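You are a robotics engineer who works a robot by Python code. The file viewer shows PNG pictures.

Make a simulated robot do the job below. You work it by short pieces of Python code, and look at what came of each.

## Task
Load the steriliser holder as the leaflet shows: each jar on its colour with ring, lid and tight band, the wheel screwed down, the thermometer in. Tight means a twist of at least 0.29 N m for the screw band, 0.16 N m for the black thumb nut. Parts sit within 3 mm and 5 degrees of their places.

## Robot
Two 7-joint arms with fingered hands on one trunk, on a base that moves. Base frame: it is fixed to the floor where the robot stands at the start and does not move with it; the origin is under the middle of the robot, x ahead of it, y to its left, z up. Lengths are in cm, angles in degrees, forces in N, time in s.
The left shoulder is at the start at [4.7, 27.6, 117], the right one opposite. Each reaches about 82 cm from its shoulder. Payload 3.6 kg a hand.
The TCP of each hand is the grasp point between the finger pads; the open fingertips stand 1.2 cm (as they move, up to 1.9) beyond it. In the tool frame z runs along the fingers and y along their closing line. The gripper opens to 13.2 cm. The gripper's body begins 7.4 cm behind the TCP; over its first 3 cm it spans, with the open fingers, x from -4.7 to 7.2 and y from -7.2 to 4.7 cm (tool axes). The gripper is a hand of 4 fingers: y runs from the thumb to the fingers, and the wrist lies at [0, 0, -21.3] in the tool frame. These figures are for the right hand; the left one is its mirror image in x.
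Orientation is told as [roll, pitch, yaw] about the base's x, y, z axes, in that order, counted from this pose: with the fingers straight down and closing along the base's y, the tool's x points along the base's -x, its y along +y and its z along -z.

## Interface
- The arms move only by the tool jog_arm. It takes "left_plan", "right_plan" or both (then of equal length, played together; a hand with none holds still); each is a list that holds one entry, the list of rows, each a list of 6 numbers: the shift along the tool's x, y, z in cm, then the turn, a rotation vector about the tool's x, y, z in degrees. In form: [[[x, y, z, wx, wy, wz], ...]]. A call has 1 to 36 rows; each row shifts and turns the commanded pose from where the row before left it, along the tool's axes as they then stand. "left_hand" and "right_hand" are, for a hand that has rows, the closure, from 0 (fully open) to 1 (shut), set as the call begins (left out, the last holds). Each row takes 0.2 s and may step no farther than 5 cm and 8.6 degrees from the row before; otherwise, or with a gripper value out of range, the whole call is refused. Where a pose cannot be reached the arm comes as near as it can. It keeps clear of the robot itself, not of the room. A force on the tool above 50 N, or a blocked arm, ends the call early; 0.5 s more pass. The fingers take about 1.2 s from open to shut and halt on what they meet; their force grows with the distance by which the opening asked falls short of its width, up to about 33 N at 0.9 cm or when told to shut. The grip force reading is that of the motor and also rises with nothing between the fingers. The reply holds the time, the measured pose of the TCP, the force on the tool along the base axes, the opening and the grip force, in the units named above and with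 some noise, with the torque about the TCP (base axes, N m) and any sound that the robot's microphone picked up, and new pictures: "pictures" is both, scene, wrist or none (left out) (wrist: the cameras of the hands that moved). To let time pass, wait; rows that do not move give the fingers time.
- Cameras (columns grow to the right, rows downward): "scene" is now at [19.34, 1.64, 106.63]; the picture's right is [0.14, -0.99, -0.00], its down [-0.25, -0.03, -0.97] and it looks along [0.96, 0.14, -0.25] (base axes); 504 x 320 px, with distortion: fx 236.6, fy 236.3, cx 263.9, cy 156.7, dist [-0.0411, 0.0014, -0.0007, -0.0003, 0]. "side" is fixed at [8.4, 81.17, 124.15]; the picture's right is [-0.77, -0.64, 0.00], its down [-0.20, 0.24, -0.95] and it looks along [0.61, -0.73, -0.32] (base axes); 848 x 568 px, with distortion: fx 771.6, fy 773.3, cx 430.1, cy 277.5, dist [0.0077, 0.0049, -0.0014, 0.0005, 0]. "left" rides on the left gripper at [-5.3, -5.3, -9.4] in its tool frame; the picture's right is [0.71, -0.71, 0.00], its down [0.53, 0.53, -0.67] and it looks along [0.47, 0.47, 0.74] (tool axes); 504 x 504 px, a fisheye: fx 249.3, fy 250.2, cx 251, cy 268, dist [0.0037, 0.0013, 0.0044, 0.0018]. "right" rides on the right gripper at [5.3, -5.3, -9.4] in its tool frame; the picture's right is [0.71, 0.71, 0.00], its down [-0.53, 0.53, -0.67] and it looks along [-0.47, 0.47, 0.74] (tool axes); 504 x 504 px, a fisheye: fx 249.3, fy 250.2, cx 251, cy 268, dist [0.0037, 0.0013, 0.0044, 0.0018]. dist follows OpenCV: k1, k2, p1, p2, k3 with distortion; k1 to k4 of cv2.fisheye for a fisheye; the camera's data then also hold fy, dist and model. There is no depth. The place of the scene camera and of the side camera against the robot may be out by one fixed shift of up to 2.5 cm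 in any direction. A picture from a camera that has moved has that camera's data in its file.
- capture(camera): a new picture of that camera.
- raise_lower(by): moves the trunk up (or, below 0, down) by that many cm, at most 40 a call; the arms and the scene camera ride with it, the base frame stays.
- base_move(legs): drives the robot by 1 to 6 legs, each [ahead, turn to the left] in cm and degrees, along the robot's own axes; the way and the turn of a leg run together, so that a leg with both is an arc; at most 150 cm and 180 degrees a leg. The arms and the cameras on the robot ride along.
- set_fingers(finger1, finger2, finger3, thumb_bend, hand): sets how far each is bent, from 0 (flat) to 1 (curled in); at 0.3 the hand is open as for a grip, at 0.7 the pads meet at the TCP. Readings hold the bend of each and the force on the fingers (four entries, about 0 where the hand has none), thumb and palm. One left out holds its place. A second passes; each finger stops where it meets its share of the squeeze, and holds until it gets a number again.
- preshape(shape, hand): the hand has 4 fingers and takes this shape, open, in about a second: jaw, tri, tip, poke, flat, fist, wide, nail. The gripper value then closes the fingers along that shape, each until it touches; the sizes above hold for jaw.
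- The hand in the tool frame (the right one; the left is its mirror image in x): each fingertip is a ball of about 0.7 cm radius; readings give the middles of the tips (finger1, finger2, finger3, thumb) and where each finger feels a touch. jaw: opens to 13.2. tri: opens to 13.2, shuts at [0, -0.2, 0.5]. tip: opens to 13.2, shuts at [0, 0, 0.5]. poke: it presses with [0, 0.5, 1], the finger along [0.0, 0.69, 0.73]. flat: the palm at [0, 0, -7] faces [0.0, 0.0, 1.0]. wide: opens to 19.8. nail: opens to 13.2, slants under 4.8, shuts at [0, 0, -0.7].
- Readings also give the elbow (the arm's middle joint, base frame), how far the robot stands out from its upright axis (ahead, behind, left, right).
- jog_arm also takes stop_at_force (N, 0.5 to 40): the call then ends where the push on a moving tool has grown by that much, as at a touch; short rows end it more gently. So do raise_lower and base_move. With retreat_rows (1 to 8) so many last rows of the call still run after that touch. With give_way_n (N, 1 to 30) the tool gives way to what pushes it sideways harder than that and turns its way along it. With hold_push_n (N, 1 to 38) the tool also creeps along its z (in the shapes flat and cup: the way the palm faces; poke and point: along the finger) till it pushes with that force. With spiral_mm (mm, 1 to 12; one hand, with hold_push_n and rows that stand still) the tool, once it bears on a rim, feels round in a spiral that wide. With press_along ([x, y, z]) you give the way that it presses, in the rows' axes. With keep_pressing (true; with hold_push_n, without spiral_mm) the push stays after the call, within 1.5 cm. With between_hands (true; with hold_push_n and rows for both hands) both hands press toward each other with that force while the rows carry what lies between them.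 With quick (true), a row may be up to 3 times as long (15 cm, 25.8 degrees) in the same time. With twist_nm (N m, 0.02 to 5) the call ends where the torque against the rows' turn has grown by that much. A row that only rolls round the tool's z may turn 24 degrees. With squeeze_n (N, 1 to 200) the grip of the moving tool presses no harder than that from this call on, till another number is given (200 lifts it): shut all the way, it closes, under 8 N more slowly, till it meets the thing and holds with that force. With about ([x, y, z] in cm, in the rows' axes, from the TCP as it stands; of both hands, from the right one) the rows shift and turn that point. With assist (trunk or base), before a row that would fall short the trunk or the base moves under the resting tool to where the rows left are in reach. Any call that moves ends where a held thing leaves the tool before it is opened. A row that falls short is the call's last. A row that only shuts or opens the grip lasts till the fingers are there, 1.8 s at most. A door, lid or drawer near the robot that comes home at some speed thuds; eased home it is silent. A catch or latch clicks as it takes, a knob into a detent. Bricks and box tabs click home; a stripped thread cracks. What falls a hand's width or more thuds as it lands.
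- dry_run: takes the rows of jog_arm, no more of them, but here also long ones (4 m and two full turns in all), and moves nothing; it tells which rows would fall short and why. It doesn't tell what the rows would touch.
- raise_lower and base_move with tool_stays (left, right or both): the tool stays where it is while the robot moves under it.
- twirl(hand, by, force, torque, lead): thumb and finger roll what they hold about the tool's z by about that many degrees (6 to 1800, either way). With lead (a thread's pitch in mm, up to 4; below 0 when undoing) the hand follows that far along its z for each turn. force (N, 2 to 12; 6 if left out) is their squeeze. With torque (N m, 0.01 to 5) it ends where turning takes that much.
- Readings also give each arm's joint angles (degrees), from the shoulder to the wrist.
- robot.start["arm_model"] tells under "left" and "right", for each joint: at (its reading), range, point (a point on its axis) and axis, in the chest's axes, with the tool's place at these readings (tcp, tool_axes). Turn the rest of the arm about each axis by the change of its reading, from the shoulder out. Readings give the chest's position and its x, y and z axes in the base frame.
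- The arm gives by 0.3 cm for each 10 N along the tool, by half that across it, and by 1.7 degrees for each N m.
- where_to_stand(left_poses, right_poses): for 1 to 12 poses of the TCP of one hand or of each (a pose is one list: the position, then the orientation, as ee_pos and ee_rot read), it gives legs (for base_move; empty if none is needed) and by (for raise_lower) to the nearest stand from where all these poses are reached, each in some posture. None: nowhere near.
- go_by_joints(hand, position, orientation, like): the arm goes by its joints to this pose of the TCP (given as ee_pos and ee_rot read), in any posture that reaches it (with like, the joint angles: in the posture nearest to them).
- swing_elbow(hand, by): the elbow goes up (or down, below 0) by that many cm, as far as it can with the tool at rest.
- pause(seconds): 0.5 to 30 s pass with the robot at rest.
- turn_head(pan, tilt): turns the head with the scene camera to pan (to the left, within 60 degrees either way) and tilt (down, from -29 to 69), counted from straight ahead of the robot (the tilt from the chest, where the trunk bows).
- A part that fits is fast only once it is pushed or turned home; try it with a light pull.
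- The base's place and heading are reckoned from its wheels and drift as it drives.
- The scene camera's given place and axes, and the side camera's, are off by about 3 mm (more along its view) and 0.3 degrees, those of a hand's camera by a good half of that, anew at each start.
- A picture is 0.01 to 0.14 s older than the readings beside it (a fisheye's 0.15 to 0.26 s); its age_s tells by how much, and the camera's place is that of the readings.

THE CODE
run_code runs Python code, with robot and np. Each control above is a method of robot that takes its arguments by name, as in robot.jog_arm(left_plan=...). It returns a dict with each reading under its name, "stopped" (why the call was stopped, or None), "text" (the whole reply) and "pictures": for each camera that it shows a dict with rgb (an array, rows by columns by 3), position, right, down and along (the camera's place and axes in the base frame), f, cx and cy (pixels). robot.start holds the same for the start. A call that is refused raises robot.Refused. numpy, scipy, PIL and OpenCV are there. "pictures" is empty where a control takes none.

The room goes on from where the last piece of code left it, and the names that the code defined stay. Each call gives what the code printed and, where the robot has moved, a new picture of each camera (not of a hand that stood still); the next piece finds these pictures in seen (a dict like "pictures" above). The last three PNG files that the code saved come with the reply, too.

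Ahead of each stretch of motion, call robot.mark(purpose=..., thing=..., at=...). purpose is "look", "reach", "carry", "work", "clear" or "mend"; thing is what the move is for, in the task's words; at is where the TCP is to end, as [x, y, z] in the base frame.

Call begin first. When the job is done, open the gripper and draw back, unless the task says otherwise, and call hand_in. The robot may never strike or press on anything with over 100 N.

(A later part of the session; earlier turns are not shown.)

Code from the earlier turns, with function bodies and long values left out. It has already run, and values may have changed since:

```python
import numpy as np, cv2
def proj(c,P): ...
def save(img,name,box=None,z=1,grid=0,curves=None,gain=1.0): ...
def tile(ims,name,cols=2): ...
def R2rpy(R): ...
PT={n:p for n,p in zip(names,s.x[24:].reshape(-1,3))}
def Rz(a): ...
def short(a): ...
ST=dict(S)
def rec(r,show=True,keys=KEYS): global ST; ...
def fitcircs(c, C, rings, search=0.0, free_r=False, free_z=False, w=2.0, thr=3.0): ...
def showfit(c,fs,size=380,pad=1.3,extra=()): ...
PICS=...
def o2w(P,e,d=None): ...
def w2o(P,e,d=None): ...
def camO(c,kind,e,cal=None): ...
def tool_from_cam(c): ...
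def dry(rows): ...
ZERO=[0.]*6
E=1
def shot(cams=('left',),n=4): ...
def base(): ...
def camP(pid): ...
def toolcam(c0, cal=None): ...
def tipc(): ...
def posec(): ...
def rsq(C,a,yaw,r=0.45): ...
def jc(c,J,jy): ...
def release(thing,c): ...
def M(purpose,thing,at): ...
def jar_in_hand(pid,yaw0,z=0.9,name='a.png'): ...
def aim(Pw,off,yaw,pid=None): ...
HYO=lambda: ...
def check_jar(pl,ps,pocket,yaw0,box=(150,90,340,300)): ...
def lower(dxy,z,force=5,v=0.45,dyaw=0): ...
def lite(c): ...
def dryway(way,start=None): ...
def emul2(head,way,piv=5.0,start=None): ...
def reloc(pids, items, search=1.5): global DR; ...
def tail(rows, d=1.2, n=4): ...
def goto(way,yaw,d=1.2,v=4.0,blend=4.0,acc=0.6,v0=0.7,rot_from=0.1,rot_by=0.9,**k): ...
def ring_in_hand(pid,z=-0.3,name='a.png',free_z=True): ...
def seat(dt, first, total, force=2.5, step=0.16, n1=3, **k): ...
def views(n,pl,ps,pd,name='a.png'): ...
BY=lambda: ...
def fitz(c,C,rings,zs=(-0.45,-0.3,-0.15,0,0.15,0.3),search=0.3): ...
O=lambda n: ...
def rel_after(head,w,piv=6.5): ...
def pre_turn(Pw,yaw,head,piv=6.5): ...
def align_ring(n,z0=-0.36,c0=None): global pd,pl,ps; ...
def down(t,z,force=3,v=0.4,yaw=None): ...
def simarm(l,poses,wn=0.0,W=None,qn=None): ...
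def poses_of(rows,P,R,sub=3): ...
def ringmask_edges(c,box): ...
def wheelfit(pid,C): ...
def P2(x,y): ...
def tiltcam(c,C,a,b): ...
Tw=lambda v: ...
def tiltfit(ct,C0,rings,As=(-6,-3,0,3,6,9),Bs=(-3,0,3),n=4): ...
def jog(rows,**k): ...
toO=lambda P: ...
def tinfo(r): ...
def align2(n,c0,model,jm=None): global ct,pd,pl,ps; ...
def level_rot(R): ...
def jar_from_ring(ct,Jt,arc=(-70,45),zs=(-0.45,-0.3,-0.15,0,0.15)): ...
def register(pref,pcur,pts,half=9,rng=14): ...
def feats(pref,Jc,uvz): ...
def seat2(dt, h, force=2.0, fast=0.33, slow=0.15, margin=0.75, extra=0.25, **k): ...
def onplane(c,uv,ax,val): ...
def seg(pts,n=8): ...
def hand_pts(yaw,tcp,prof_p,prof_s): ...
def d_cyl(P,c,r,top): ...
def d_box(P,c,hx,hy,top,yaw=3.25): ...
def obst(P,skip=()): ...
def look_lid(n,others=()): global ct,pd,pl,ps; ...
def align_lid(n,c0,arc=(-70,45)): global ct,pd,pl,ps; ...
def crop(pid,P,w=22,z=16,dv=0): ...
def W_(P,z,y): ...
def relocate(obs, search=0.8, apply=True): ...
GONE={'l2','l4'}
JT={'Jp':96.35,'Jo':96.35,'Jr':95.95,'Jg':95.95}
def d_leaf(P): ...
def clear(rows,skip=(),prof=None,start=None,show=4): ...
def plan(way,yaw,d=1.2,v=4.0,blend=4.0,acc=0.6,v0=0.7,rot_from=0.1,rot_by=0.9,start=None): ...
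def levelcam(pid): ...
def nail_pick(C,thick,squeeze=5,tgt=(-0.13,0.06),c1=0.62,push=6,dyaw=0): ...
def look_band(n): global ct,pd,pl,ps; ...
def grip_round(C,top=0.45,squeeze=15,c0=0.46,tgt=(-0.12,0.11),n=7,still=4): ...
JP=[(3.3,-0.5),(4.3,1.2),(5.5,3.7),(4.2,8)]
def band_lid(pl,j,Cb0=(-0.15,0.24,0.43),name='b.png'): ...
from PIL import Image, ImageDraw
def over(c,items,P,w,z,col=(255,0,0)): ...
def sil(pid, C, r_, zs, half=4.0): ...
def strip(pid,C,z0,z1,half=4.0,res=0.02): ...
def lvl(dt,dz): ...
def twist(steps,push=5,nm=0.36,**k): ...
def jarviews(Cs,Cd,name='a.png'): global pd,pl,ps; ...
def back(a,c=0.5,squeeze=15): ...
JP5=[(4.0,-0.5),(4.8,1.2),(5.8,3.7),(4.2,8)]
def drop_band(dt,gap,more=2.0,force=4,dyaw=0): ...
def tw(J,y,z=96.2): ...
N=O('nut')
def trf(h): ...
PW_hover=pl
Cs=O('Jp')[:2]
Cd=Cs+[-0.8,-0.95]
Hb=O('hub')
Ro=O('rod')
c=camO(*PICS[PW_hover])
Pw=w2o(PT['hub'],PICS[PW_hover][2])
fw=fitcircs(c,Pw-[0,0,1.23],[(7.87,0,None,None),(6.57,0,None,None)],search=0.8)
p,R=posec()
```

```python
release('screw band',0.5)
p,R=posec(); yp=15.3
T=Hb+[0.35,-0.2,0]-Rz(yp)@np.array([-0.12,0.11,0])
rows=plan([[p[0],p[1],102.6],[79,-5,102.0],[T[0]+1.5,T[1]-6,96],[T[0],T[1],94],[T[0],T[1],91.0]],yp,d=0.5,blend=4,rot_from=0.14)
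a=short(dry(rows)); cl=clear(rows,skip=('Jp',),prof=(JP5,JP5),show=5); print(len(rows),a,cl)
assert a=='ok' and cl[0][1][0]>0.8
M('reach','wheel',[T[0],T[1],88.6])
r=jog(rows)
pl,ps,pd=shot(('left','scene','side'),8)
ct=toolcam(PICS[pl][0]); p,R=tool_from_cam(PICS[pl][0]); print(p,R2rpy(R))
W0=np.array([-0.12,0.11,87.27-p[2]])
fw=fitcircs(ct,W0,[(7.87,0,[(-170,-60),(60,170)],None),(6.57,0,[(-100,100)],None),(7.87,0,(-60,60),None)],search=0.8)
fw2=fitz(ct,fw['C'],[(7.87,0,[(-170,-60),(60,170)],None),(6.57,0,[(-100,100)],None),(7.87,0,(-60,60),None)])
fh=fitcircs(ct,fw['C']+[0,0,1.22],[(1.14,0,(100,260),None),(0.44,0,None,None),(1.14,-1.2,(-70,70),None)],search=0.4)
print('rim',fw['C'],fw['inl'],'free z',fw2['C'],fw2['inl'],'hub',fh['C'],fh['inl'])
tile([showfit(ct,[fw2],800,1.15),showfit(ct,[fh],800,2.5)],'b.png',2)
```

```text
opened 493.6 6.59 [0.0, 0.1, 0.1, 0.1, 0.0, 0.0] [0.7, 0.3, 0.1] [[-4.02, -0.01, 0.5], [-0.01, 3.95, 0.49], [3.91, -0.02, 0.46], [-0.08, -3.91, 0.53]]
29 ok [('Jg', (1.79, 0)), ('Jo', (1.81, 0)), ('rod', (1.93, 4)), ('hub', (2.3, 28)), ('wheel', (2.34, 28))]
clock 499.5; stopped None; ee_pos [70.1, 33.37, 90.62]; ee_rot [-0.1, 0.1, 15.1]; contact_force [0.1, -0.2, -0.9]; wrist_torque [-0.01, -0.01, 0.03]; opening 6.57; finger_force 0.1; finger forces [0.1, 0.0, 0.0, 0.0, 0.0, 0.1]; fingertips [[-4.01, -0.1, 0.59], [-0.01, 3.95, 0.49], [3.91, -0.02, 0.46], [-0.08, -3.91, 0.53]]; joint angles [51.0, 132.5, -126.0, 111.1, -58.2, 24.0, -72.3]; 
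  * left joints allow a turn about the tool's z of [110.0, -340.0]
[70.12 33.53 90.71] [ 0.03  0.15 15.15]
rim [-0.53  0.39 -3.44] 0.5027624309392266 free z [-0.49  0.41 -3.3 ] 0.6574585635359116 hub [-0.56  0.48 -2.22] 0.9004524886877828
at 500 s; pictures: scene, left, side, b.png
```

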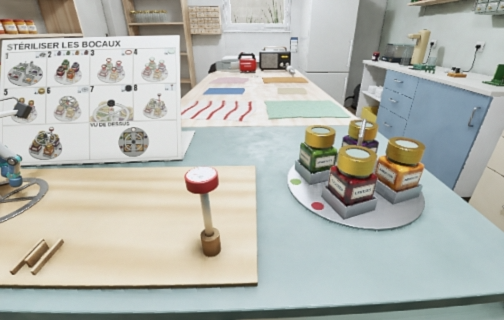

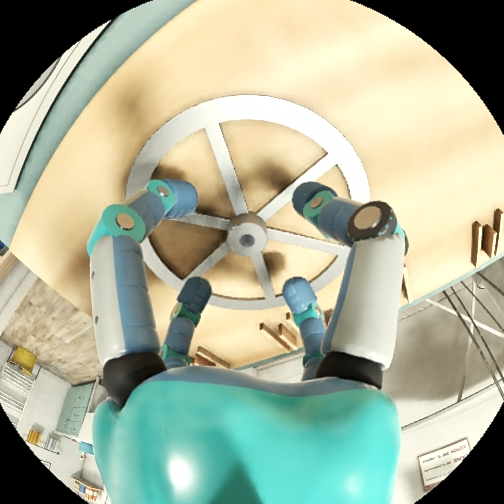

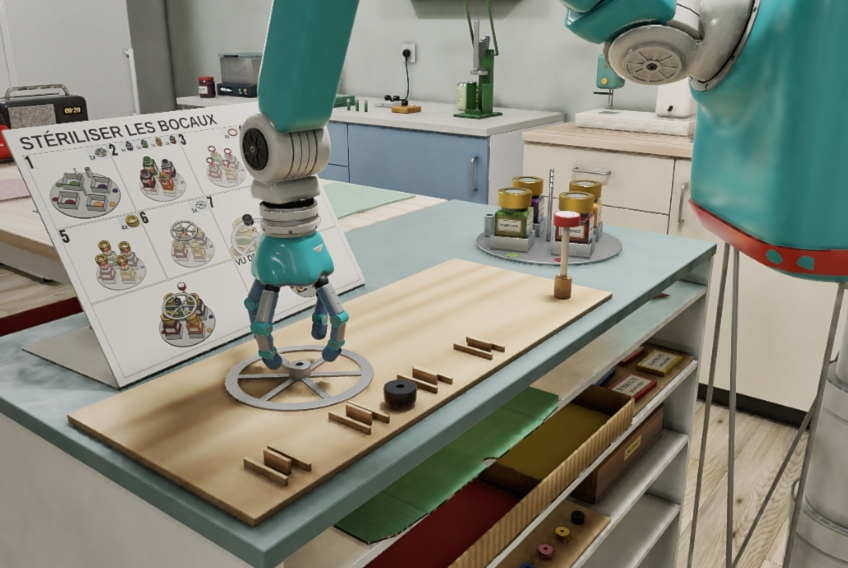

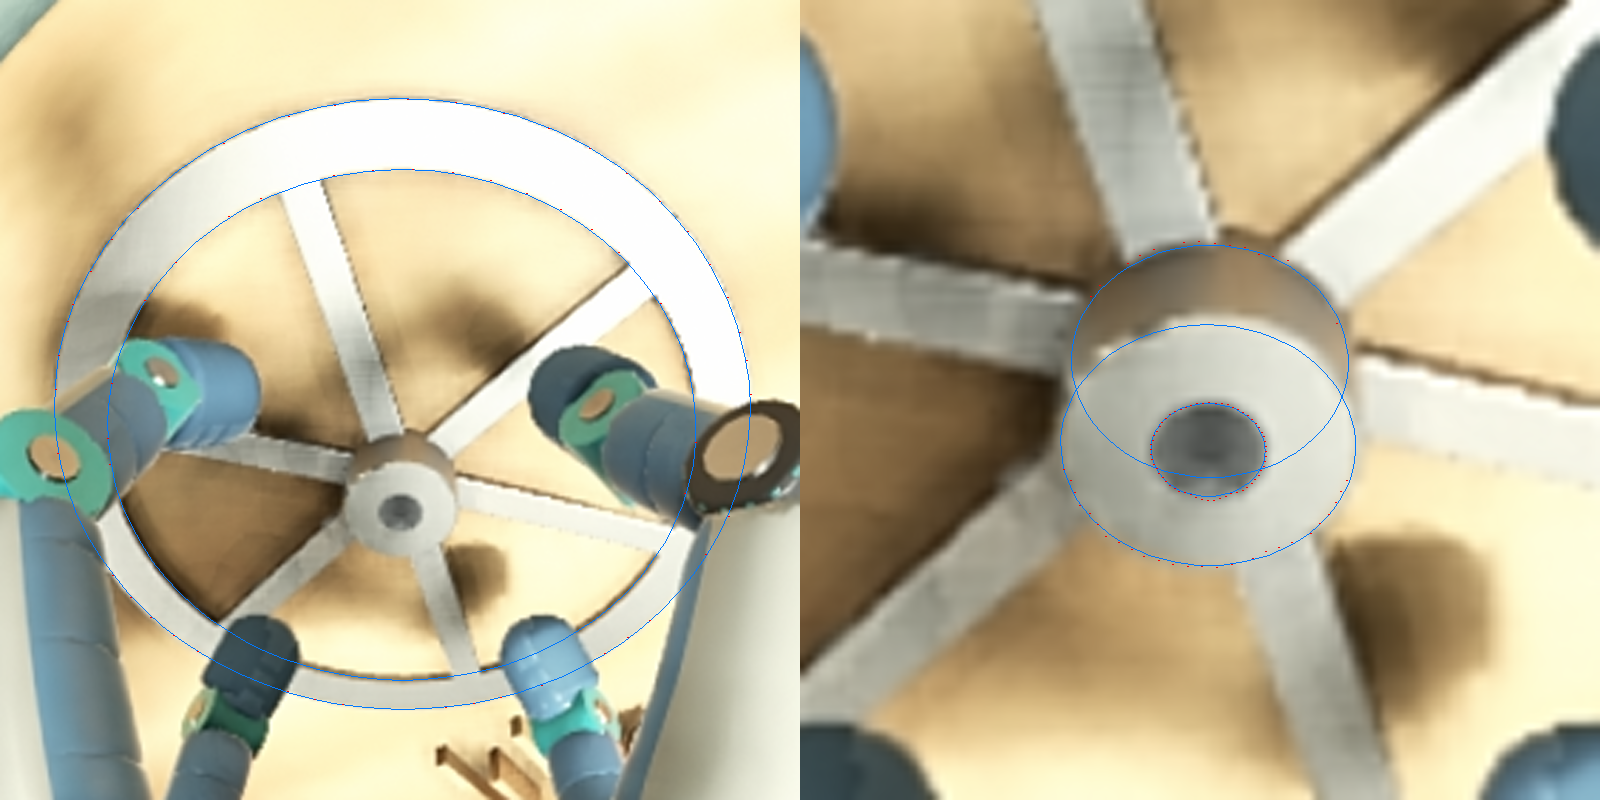

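```python
from scipy.ndimage import map_coordinates as mc
def spokes(ct,C,rs=(2.2,2.8,3.4,4.0,4.6,5.2,5.8),show=None):
    a=np.arange(0,360,0.25); img=ct['rgb'].astype(float); blue=img[...,2]/(img.sum(2)+30)
    prof=[]
    for r_ in rs:
        P=np.c_[C[0]+r_*np.cos(np.radians(a)),C[1]+r_*np.sin(np.radians(a)),np.full(len(a),C[2])]; U=proj(ct,P)
        prof.append(np.stack([mc(img[...,k],[U[:,1],U[:,0]],order=1) for k in range(3)],1))
    return a,np.array(prof)
def polar(ct,C,r0=1.3,r1=8.2,name='a.png'):
    rs=np.arange(r0,r1,0.02); a,pr=spokes(ct,C,rs); im=Image.fromarray(np.clip(pr,0,255).astype(np.uint8)); d=ImageDraw.Draw(im)
    for x in range(0,360,30): d.line([(x*4,0),(x*4,pr.shape[0])],fill=(255,0,0)); d.text((x*4+3,2),str(x),fill=(255,0,0))
    im.save(name)
polar(ct,fw2['C'])
print([ (j['range']) for j in robot.start['arm_model']['left']['joints']] if 'joints' in robot.start['arm_model']['left'] else robot.start['arm_model']['left'].keys())
p,R=posec()
for yr in [22.4,82.4]:
    print(yr,short(dryway([[69.6,33.7,88.4,15],[69.6,33.7,97,15],[76,0,104,(15+yr)/2],[Ro[0],Ro[1],104,yr],[Ro[0],Ro[1],98,yr]])))
```

```text
dict_keys(['at', 'range', 'point', 'axis', 'slides', 'tcp', 'tool_axes'])
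22.4 ok
82.4 ok
at 500 s; pictures: scene, side, a.png
```

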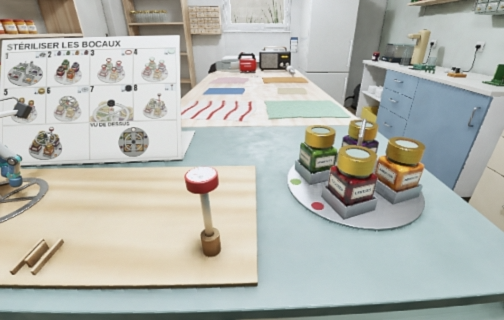

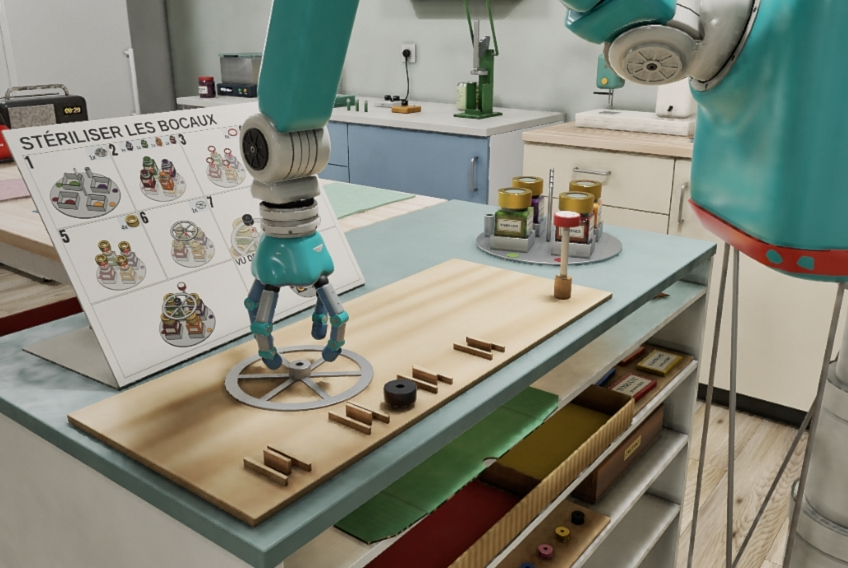

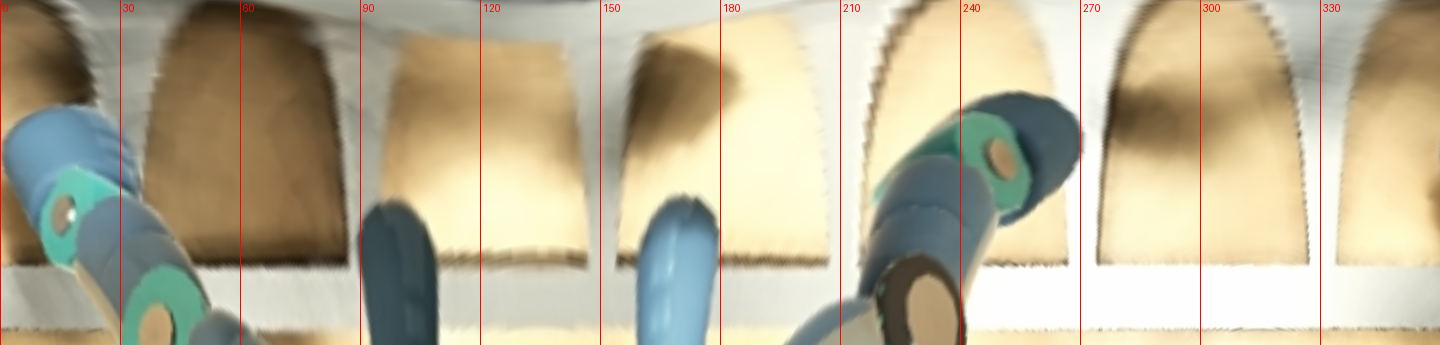

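```python
r=seat2(np.array([-0.40,0.33]),h=2.05,force=1.8,fast=0.36,slow=0.13,margin=0.5,extra=0.3,left_hand=0.68,squeeze_n=200)
pl=shot(('left',),8); ct=toolcam(PICS[pl][0])
WM=[(7.87,0,[(-170,-60),(60,170)],None),(6.57,0,[(-100,100)],None),(7.87,0,(-60,60),None)]
HM=[(1.14,0,(100,260),None),(0.44,0,None,None),(1.14,-1.2,(-70,70),None)]
fw2=fitz(ct,np.array([-0.12,0.11,-1.33]),WM); fh=fitcircs(ct,fw2['C']+[0,0,1.22],HM,search=0.3); print(fw2['C'],fw2['inl'],fh['C'],fh['inl'])
tile([showfit(ct,[fw2],800,1.15),showfit(ct,[fh],800,3.0)],'b.png',2)
```

```text
clock 502.6; stopped stopped in row 12 (left hand): the force on the tool changed by as much as was asked; the commanded pose now lies on the row's line, as far along as the tool got; ee_pos [69.56, 33.5, 88.48]; ee_rot [0.1, -0.1, 15.3]; contact_force [-0.5, 0.3, 3.4]; wrist_torque [0.0, 0.0, -0.02]; opening 4.27; finger_force 0.0; finger forces [0.0, 1.5, 0.0, 0.1, 1.9, 0.0]; fingertips [[-2.78, 0.07, 0.51], [0.02, 2.7, 0.54], [2.79, -0.02, 0.63], [-0.04, -2.82, 0.53]]; joint angles [52.3, 128.5, -131.0, 109.7, -56.5, 19.4, -73.4]; 
  * left_touch [None, [0.05, 2.73, 1.27], None, [0.02, -3.02, 1.31]]
  * left joints allow a turn about the tool's z of [110.0, -350.0]
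  * stopped in row 12 (left hand) the force on the tool changed by as much as was asked; the commanded pose now lies on the row's line, as far along as the tool got
cam tcp [69.52 33.56 88.42] [ 0.02  0.15 15.24] moved (tool level) [-0.57  0.18 -2.29] expected 2.05
contacts (inward, below): [None, (-0.03, 0.73), None, (-0.2, 0.78)]
[-0.06  0.15 -1.03] 0.6132596685082873 [-0.09  0.13  0.19] 0.9411764705882353
at 503 s; pictures: scene, left, side, b.png
```

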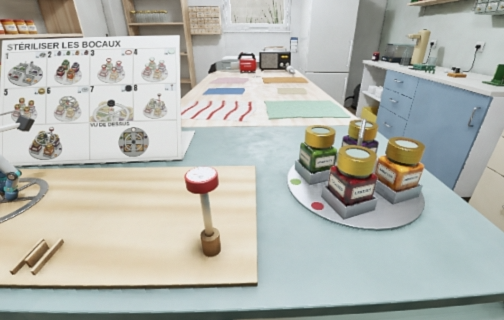

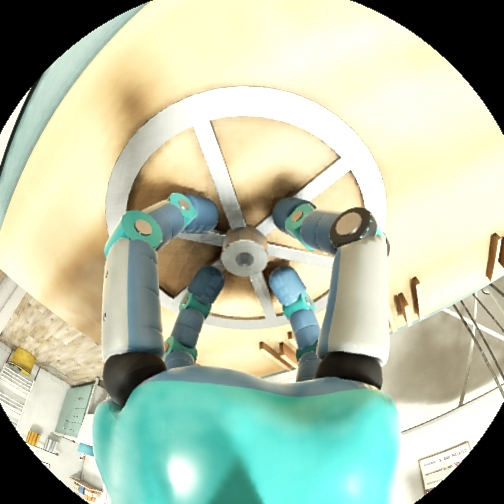

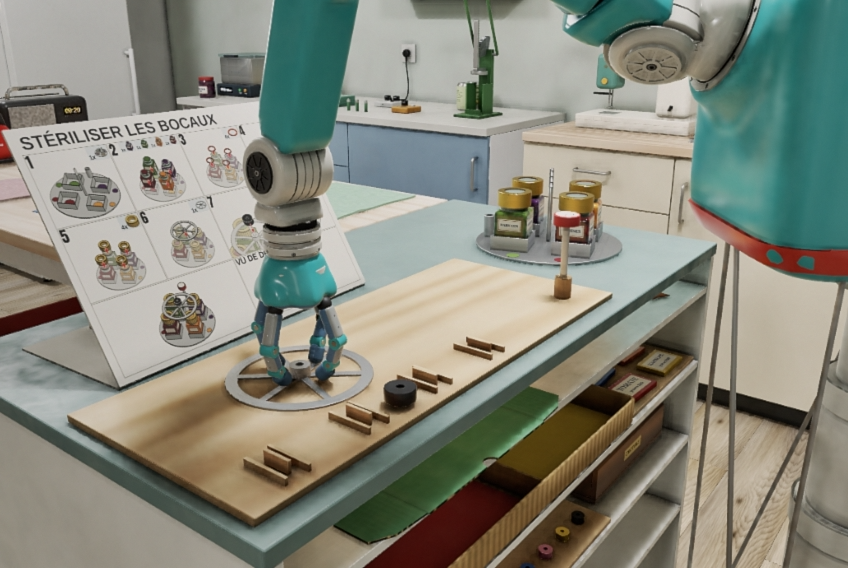

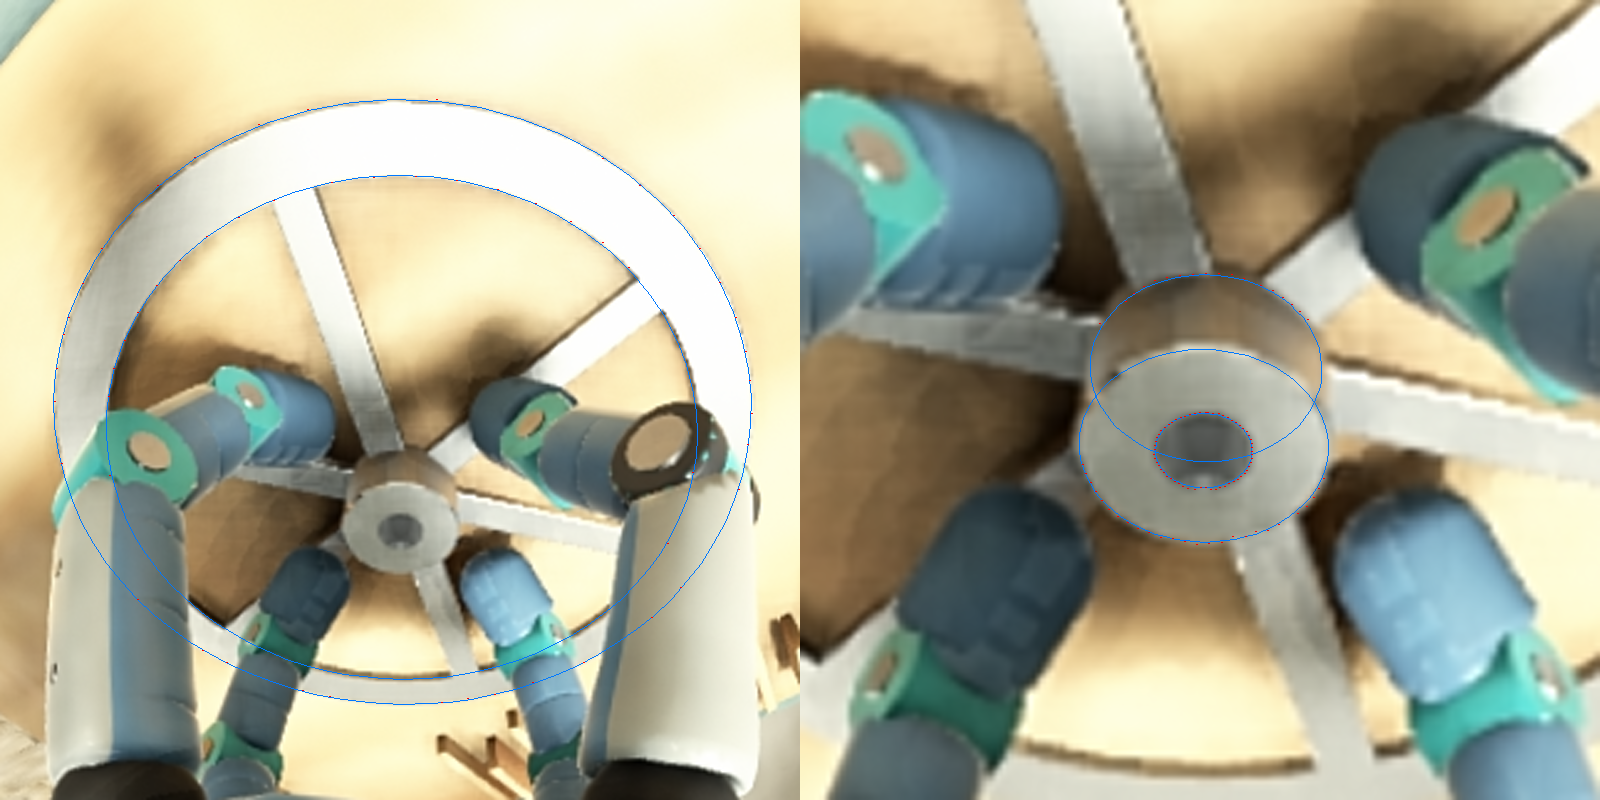

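```python
r=jog([[0,0,-0.04,0,0,0]]+[ZERO]*4,left_hand=1.0,squeeze_n=12); tinfo(r)
pl=shot(('left',),8); ct=toolcam(PICS[pl][0])
fw2=fitz(ct,np.array([-0.1,0.13,-1.1]),WM); fh=fitcircs(ct,fw2['C']+[0,0,1.22],HM[:2],search=0.3); print(fw2['C'],fw2['inl'],fh['C'],fh['inl'],tipc())
tile([showfit(ct,[fw2],800,1.15),showfit(ct,[fh],800,3.0)],'b.png',2); PW0=pl
```

```text
clock 504.2; stopped None; ee_pos [69.69, 33.47, 88.39]; ee_rot [-0.1, 0.1, 15.2]; contact_force [1.2, -0.5, 0.7]; wrist_torque [0.02, 0.01, -0.01]; opening 2.0; finger_force 9.0; finger forces [4.3, 5.8, 6.7, 0.0, 5.4, 0.1]; fingertips [[-1.46, 0.03, 0.39], [-0.02, 1.8, 0.55], [1.84, -0.04, 0.45], [-0.01, -1.34, 0.4]]; joint angles [52.5, 128.6, -131.0, 109.7, -56.4, 19.4, -73.6]; 
  * left_mean force [0.18, -0.15, 2.12]
  * left_touch [[-0.96, 0.26, 0.33], [0.2, 1.45, 0.51], [1.35, 0.12, 0.59], [0.17, -0.94, 0.44]]
  * right_mean force [0.05, -0.09, 0.0]
  * left joints allow a turn about the tool's z of [110.0, -350.0]
contacts (inward, below): [(0.5, -0.06), (0.35, -0.04), (0.49, 0.14), (0.4, 0.04)]
[-0.15  0.24 -1.11] 0.6685082872928176 [-0.18  0.22  0.11] 0.9310344827586207 [-0.19  0.23]
at 504 s; pictures: scene, left, side, b.png
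```

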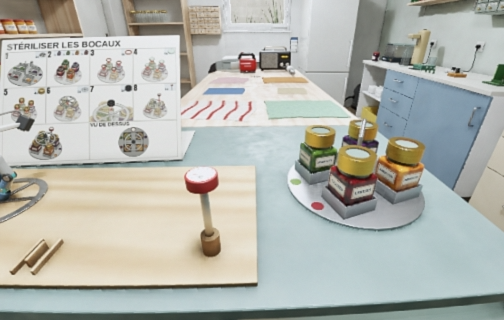

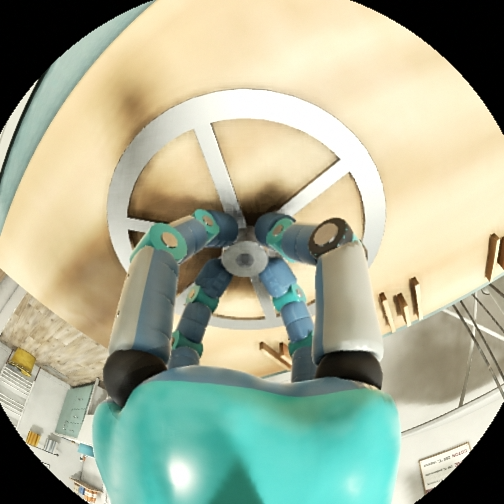

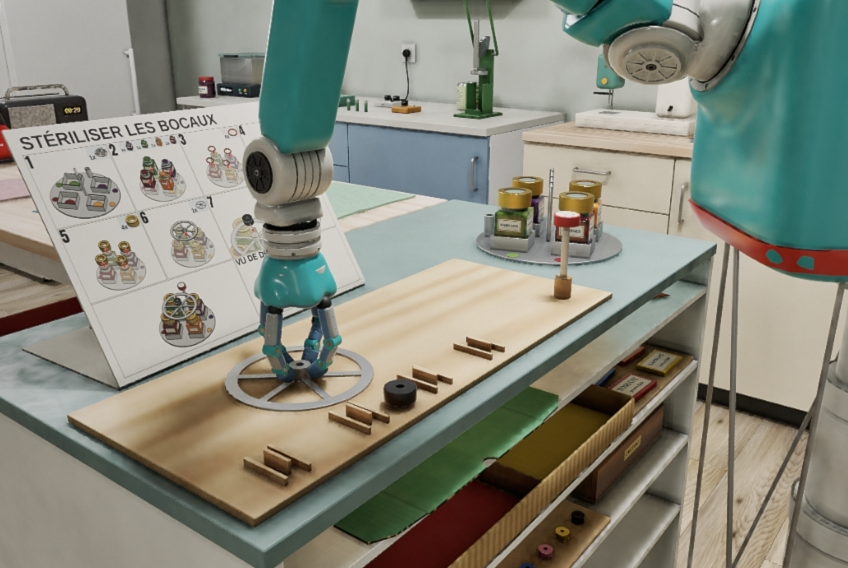

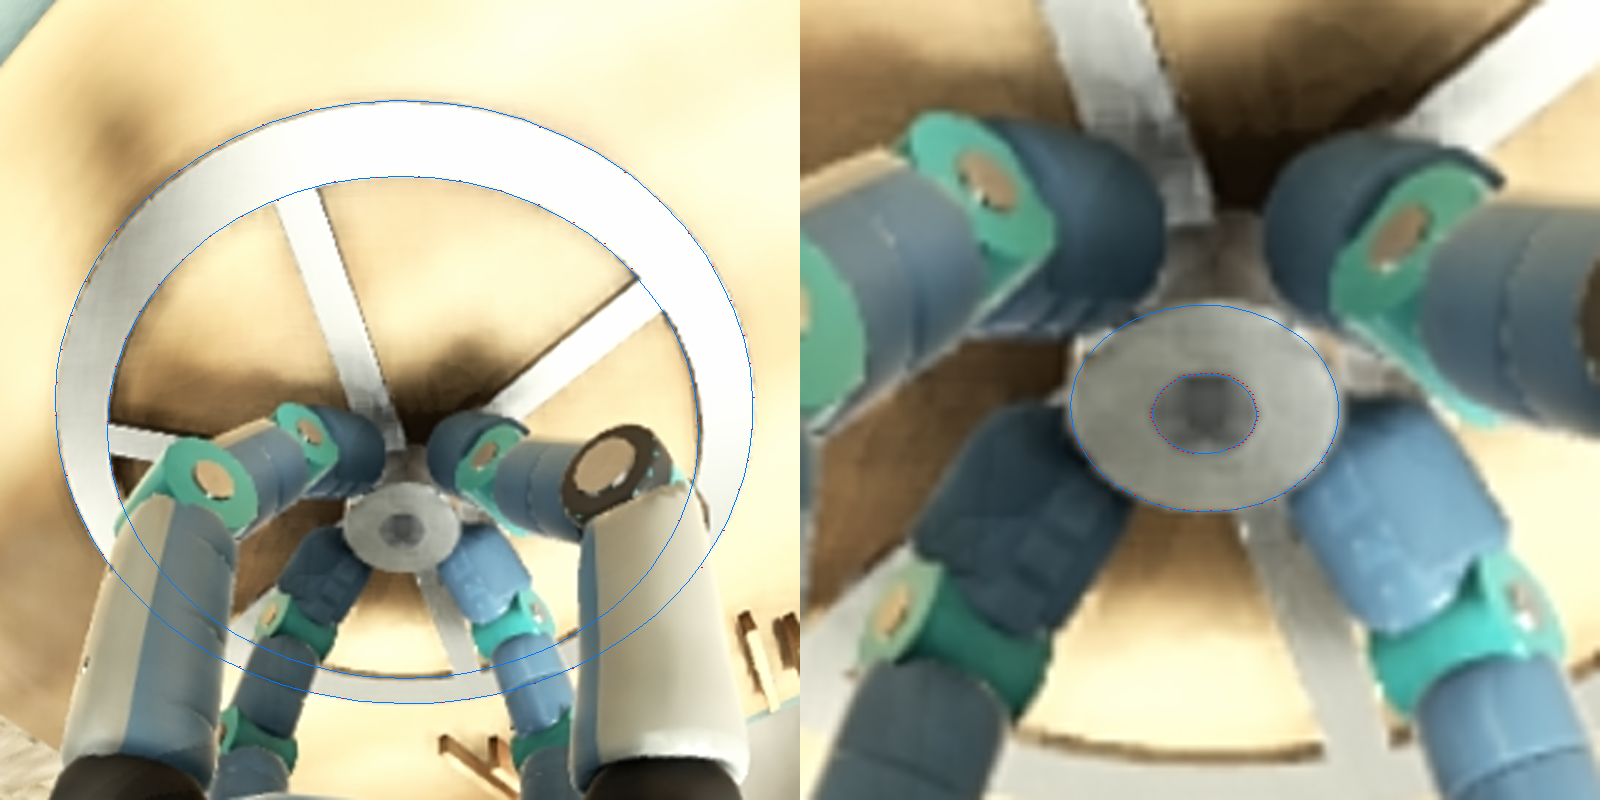

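```python
M('carry','wheel',[79.45,-30.8,98.0])
r=jog([[0,0,-d,0,0,0] for d in (0.15,0.35,0.55,0.6,0.35)]); tinfo(r)
pl=shot(('left',),6); ct=toolcam(PICS[pl][0])
fw2=fitz(ct,np.array([-0.15,0.24,-1.1]),WM); fh=fitcircs(ct,fw2['C']+[0,0,1.22],HM[:2],search=0.3); print(fw2['C'],fw2['inl'],fh['C'],fh['inl'],tipc())
x=tiltfit(ct,fw2['C'],WM,As=(-2,-1,0,1,2),Bs=(-2,-1,0,1,2))
tile([showfit(ct,[fw2],800,1.15),showfit(ct,[fh],800,3.0)],'b.png',2)
```

```text
clock 505.7; stopped None; ee_pos [69.66, 33.51, 90.33]; ee_rot [-0.1, 0.2, 15.1]; contact_force [-0.1, -0.1, -0.1]; wrist_torque [0.03, 0.02, -0.03]; opening 1.85; finger_force 11.9; finger forces [7.4, 10.7, 10.1, 0.1, 9.9, 0.0]; fingertips [[-1.31, 0.06, 0.39], [-0.02, 1.8, 0.55], [1.7, 0.01, 0.47], [-0.01, -1.21, 0.48]]; joint angles [50.7, 132.3, -126.8, 111.3, -57.6, 22.9, -73.2]; 
  * left_touch [[-0.87, 0.15, 0.43], [0.15, 1.44, 0.45], [1.43, 0.23, 0.45], [0.23, -0.79, 0.42]]
  * left joints allow a turn about the tool's z of [110.0, -350.0]
contacts (inward, below): [(0.44, 0.04), (0.36, -0.1), (0.27, -0.02), (0.42, -0.06)]
[-0.19  0.36 -0.9 ] 0.585635359116022 [-0.18  0.26  0.32] 0.8333333333333334 [-0.19  0.3 ]
0.53 (0, -2, array([-0.21,  0.33, -1.03]))
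0.49 (2, -2, array([-0.26,  0.3 , -0.89]))
0.48 (-1, -2, array([-0.21,  0.37, -0.96]))
0.46 (0, -1, array([-0.19,  0.35, -1.  ]))
at 506 s; pictures: scene, left, side, b.png
```

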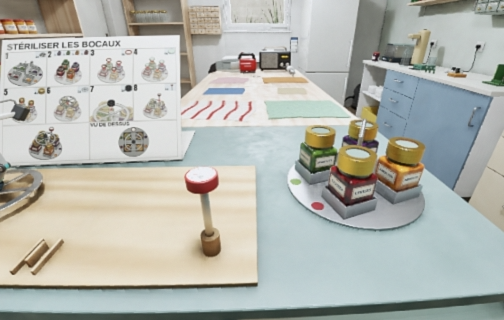

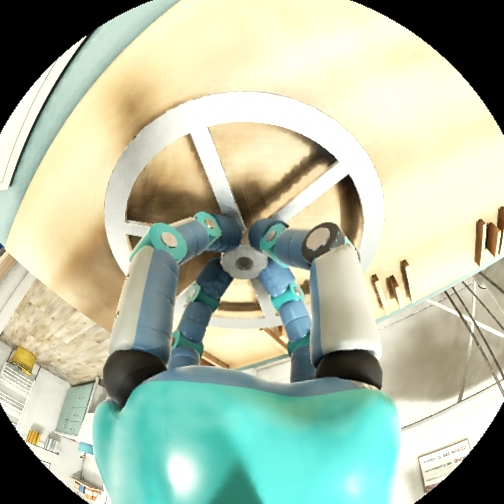

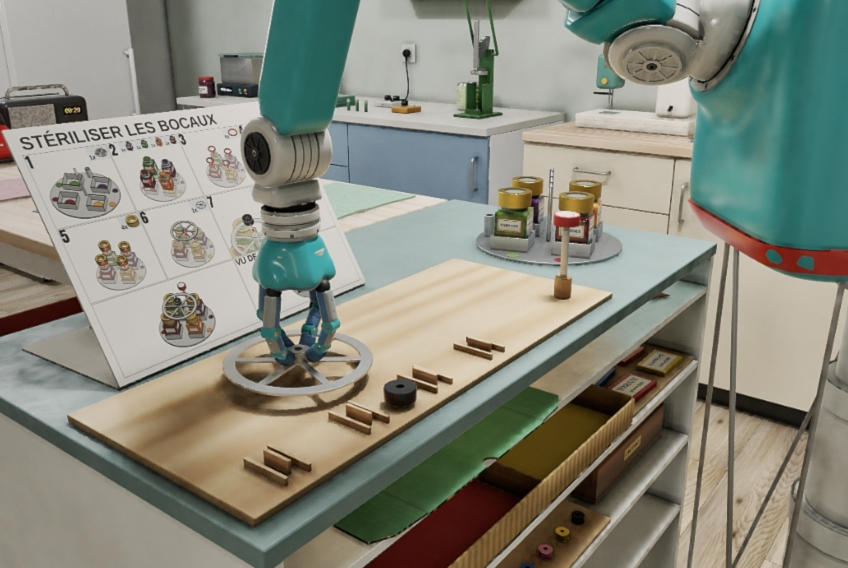

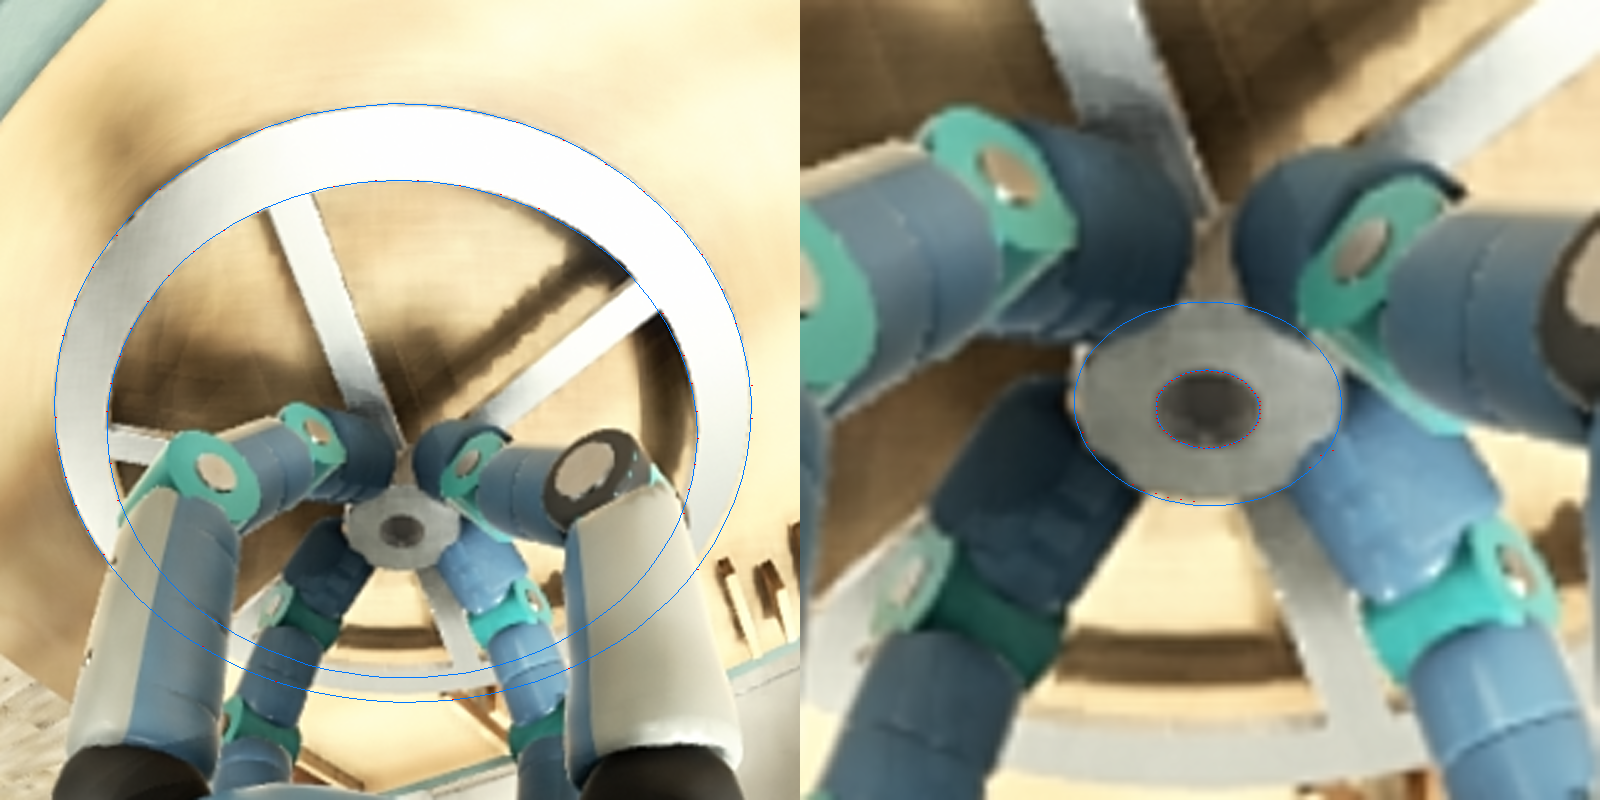

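```python
import time
pl1,pd1=shot(('left','side'),6)
time.sleep(2.0)
pl2,pd2=shot(('left','side'),6)
for pid in (PW0,pl,pl1,pl2):
    ct=toolcam(PICS[pid][0]); fh=fitcircs(ct,np.array([-0.18,0.24,0.15]),[(0.44,0,None,None)],search=0.3); print(pid,'hole at fixed z',np.round(fh['C'],3),fh['inl'])
def tilt5(ct,C0,rings,rng=5,st=1.0):
    best=(0,0)
    for s in (2.0,1.0,0.5):
        x=tiltfit(ct,C0,rings,As=best[0]+s*np.arange(-2,3),Bs=best[1]+s*np.arange(-2,3),n=1); best=(x[1],x[2]); C0=x[3]
    return x
WM2=[(7.87,0,[(-100,100),(160,200)],None),(6.57,0,[(-100,100),(160,200)],None)]
x0=tilt5(toolcam(PICS[PW0][0]),np.array([-0.15,0.24,-1.1]),WM2)
x=tilt5(toolcam(PICS[pl2][0]),np.array([-0.19,0.3,-1.1]),WM2)
tile([showfit(x[5],[x[4]],800,1.15),save(camP(pd2),None,(255,320,345,410),8.9)],'b.png',2)
```

```text
left131 hole at fixed z [-0.15  0.19  0.15] 0.9083333333333333
left132 hole at fixed z [-0.28  0.37  0.15] 1.0
left133 hole at fixed z [-0.28  0.37  0.15] 1.0
left134 hole at fixed z [-0.28  0.37  0.15] 1.0
0.62 (np.float64(0.0), np.float64(0.0), array([-0.15,  0.23, -1.09]))
0.62 (np.float64(0.0), np.float64(0.0), array([-0.15,  0.23, -1.09]))
0.66 (np.float64(-0.5), np.float64(1.0), array([-0.11,  0.28, -1.12]))
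0.65 (np.float64(0.0), np.float64(-2.0), array([-0.21,  0.33, -1.03]))
0.67 (np.float64(0.0), np.float64(-2.0), array([-0.21,  0.33, -1.03]))
0.67 (np.float64(0.0), np.float64(-2.0), array([-0.21,  0.33, -1.03]))
at 506 s; pictures: b.png
```

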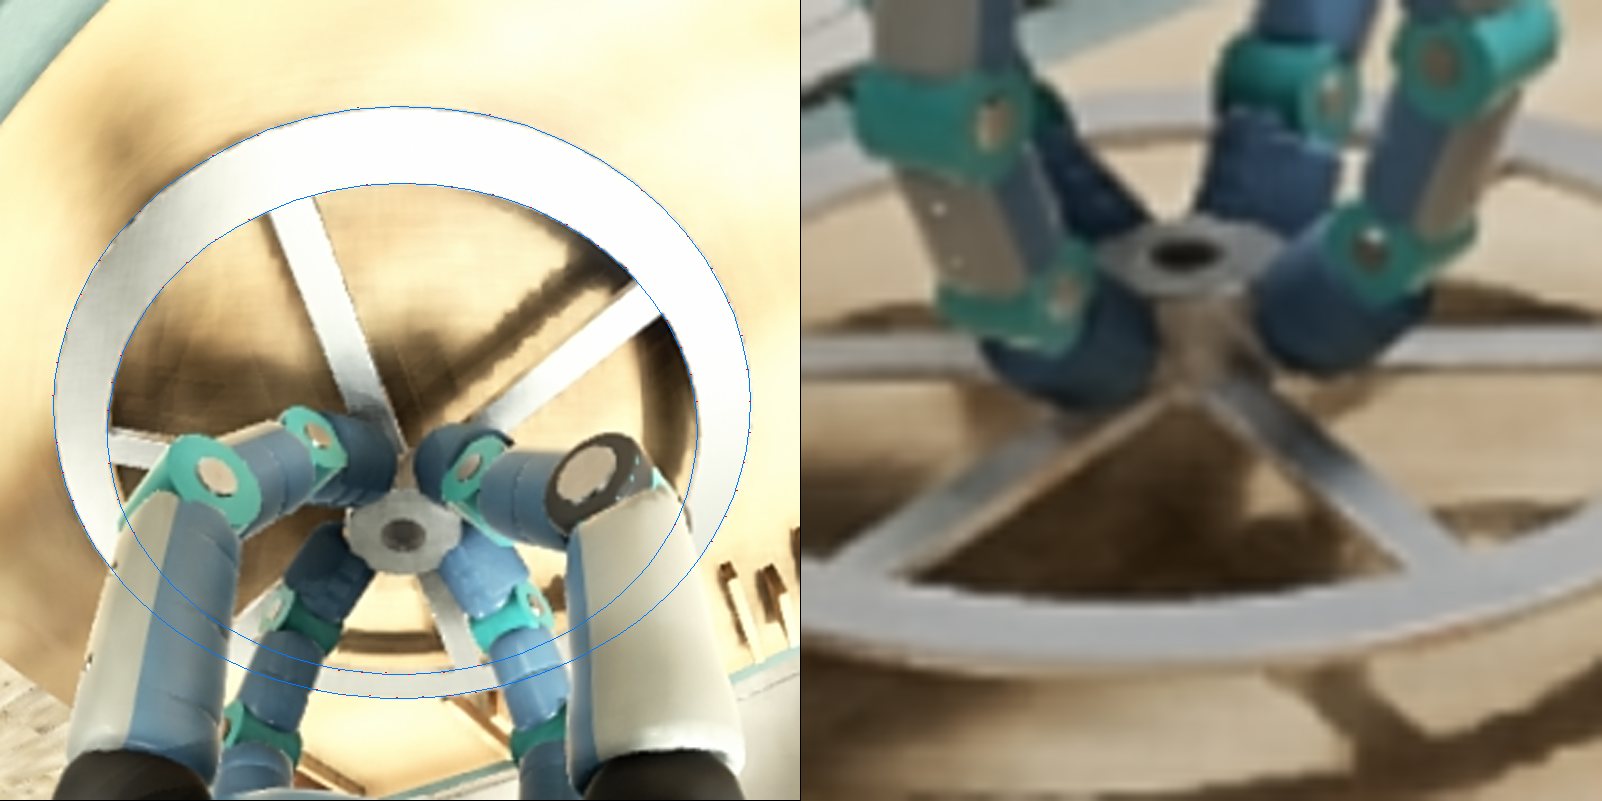

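```python
r=rec(robot.pause(seconds=1.5))
pl3=shot(('left',),6)
ct=toolcam(PICS[pl3][0]); fh=fitcircs(ct,np.array([-0.18,0.24,0.15]),[(0.44,0,None,None)],search=0.3); print('hole at fixed z',np.round(fh['C'],3),fh['inl'])
x=tilt5(ct,np.array([-0.19,0.3,-1.1]),WM2)
```

```text
clock 507.2; stopped None; ee_pos [69.67, 33.52, 90.32]; ee_rot [-0.1, 0.2, 15.2]; contact_force [0.7, 0.0, -1.0]; wrist_torque [0.01, 0.01, -0.03]; opening 1.87; finger_force 11.9; finger forces [7.8, 11.2, 11.2, 0.0, 9.8, 0.0]; fingertips [[-1.31, 0.06, 0.39], [-0.02, 1.8, 0.55], [1.7, 0.01, 0.47], [-0.01, -1.21, 0.48]]; joint angles [50.7, 132.2, -126.9, 111.3, -57.6, 22.9, -73.2]; 
  * left_mean force [0.01, -0.16, -0.86]
  * left_touch [[-0.82, 0.22, 0.37], [-0.01, 1.57, 0.47], [1.39, 0.17, 0.52], [0.25, -0.8, 0.44]]
  * right_mean force [-0.04, -0.08, -0.09]
hole at fixed z [-0.27  0.38  0.15] 1.0
0.51 (np.float64(0.0), np.float64(0.0), array([-0.21,  0.34, -1.  ]))
0.63 (np.float64(-1.0), np.float64(-1.0), array([-0.22,  0.34, -1.  ]))
0.64 (np.float64(-0.5), np.float64(-1.0), array([-0.22,  0.33, -1.02]))
at 507 s; pictures: scene, side
```

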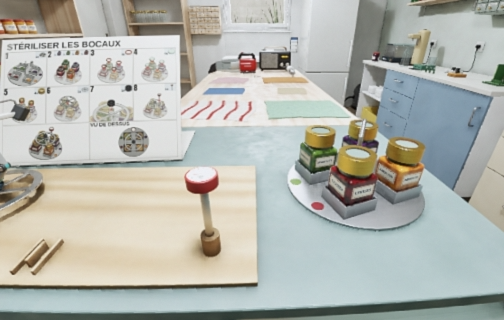

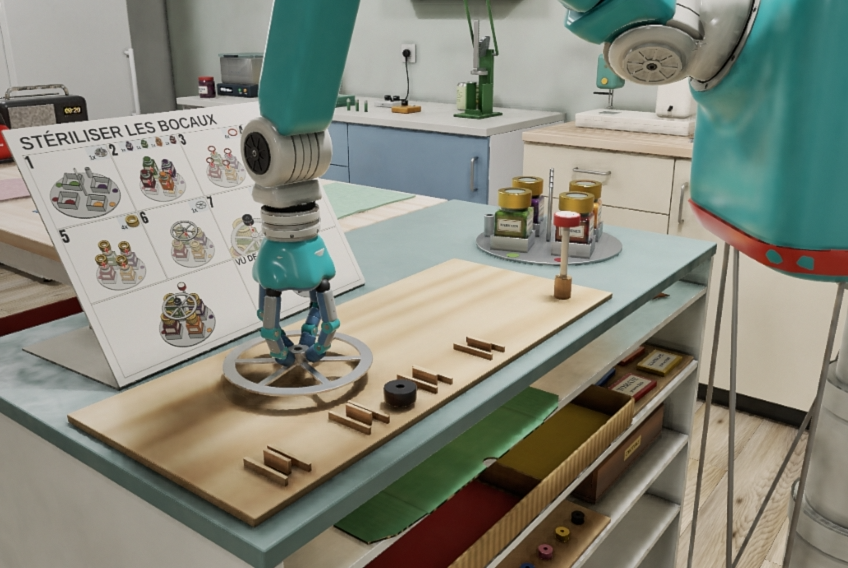

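```python
def spoke_angle(ct,C,cand=(30,270,330),rs=(4.6,5.0,5.4,5.8,6.1)):
    a,pr=spokes(ct,C,rs); out=[]
    for a0 in cand:
        v=[]
        for r_,p_ in zip(rs,pr):
            hw=np.degrees(0.4/r_); g=np.linalg.norm(np.gradient(p_,axis=0),axis=1)
            cs=np.arange(a0-8,a0+8,0.1); sc=np.interp((cs-hw)%360,a,g)+np.interp((cs+hw)%360,a,g); v.append(cs[np.argmax(sc)])
        out.append(np.median(v))
    return np.array(out)
sa=spoke_angle(ct,x[3],cand=(270,330,150)); print(sa)
sp=np.mean((sa[:2]-30+30)%60-30)+30; print('spokes in tool',sp)
yw=HYO()+90-sp; print(yw)
CW=np.array([-0.22,0.33,-1.02])
T=np.array([79.45,-30.8,0])-Rz(yw)@np.r_[CW[:2],0]
p,R=posec()
rows=plan([[p[0],p[1],95],[72,18,100.5],[77,-8,103.5],[T[0],T[1],103.5],[T[0],T[1],101.8]],yw,d=0.6,blend=4,rot_from=0.1,v=3.6,acc=0.5,v0=0.5)
a=short(dry(rows)); print(T,len(rows),a,clear(rows,skip=('wheel','hub'),prof=(JP,JP),show=4))
PS_=np.array([q for q,_ in poses_of(rows,p,R,2)]); an=np.radians(np.arange(0,360,20))
rim=np.concatenate([PS_+[7.9*np.cos(t),7.9*np.sin(t),-1.3] for t in an]); Wr=o2w(rim,E)
print('rim: leaflet',d_leaf(Wr).min(),'therm',d_cyl(Wr,PT['therm'],1.8,98.9).min(),'rod',d_cyl(Wr,PT['rod'],0.35,99.7).min(),'nut',d_cyl(Wr,PT['nut'],1.6,88.9).min())
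```

```text
[270.3 331.1 151.2]
spokes in tool 30.700000000001978
82.01323391960833
[ 79.81 -30.63   0.  ] 30 ok [('rod', (2.21, 29)), ('Jg', (3.92, 29)), ('Jp', (3.98, 29)), ('Jr', (4.04, 29))]
rim: leaflet 7.712642207564996 therm 6.110234908155004 rod 2.5652583109785856 nut 3.8490605419797816
at 507 s; pictures: scene, side
```

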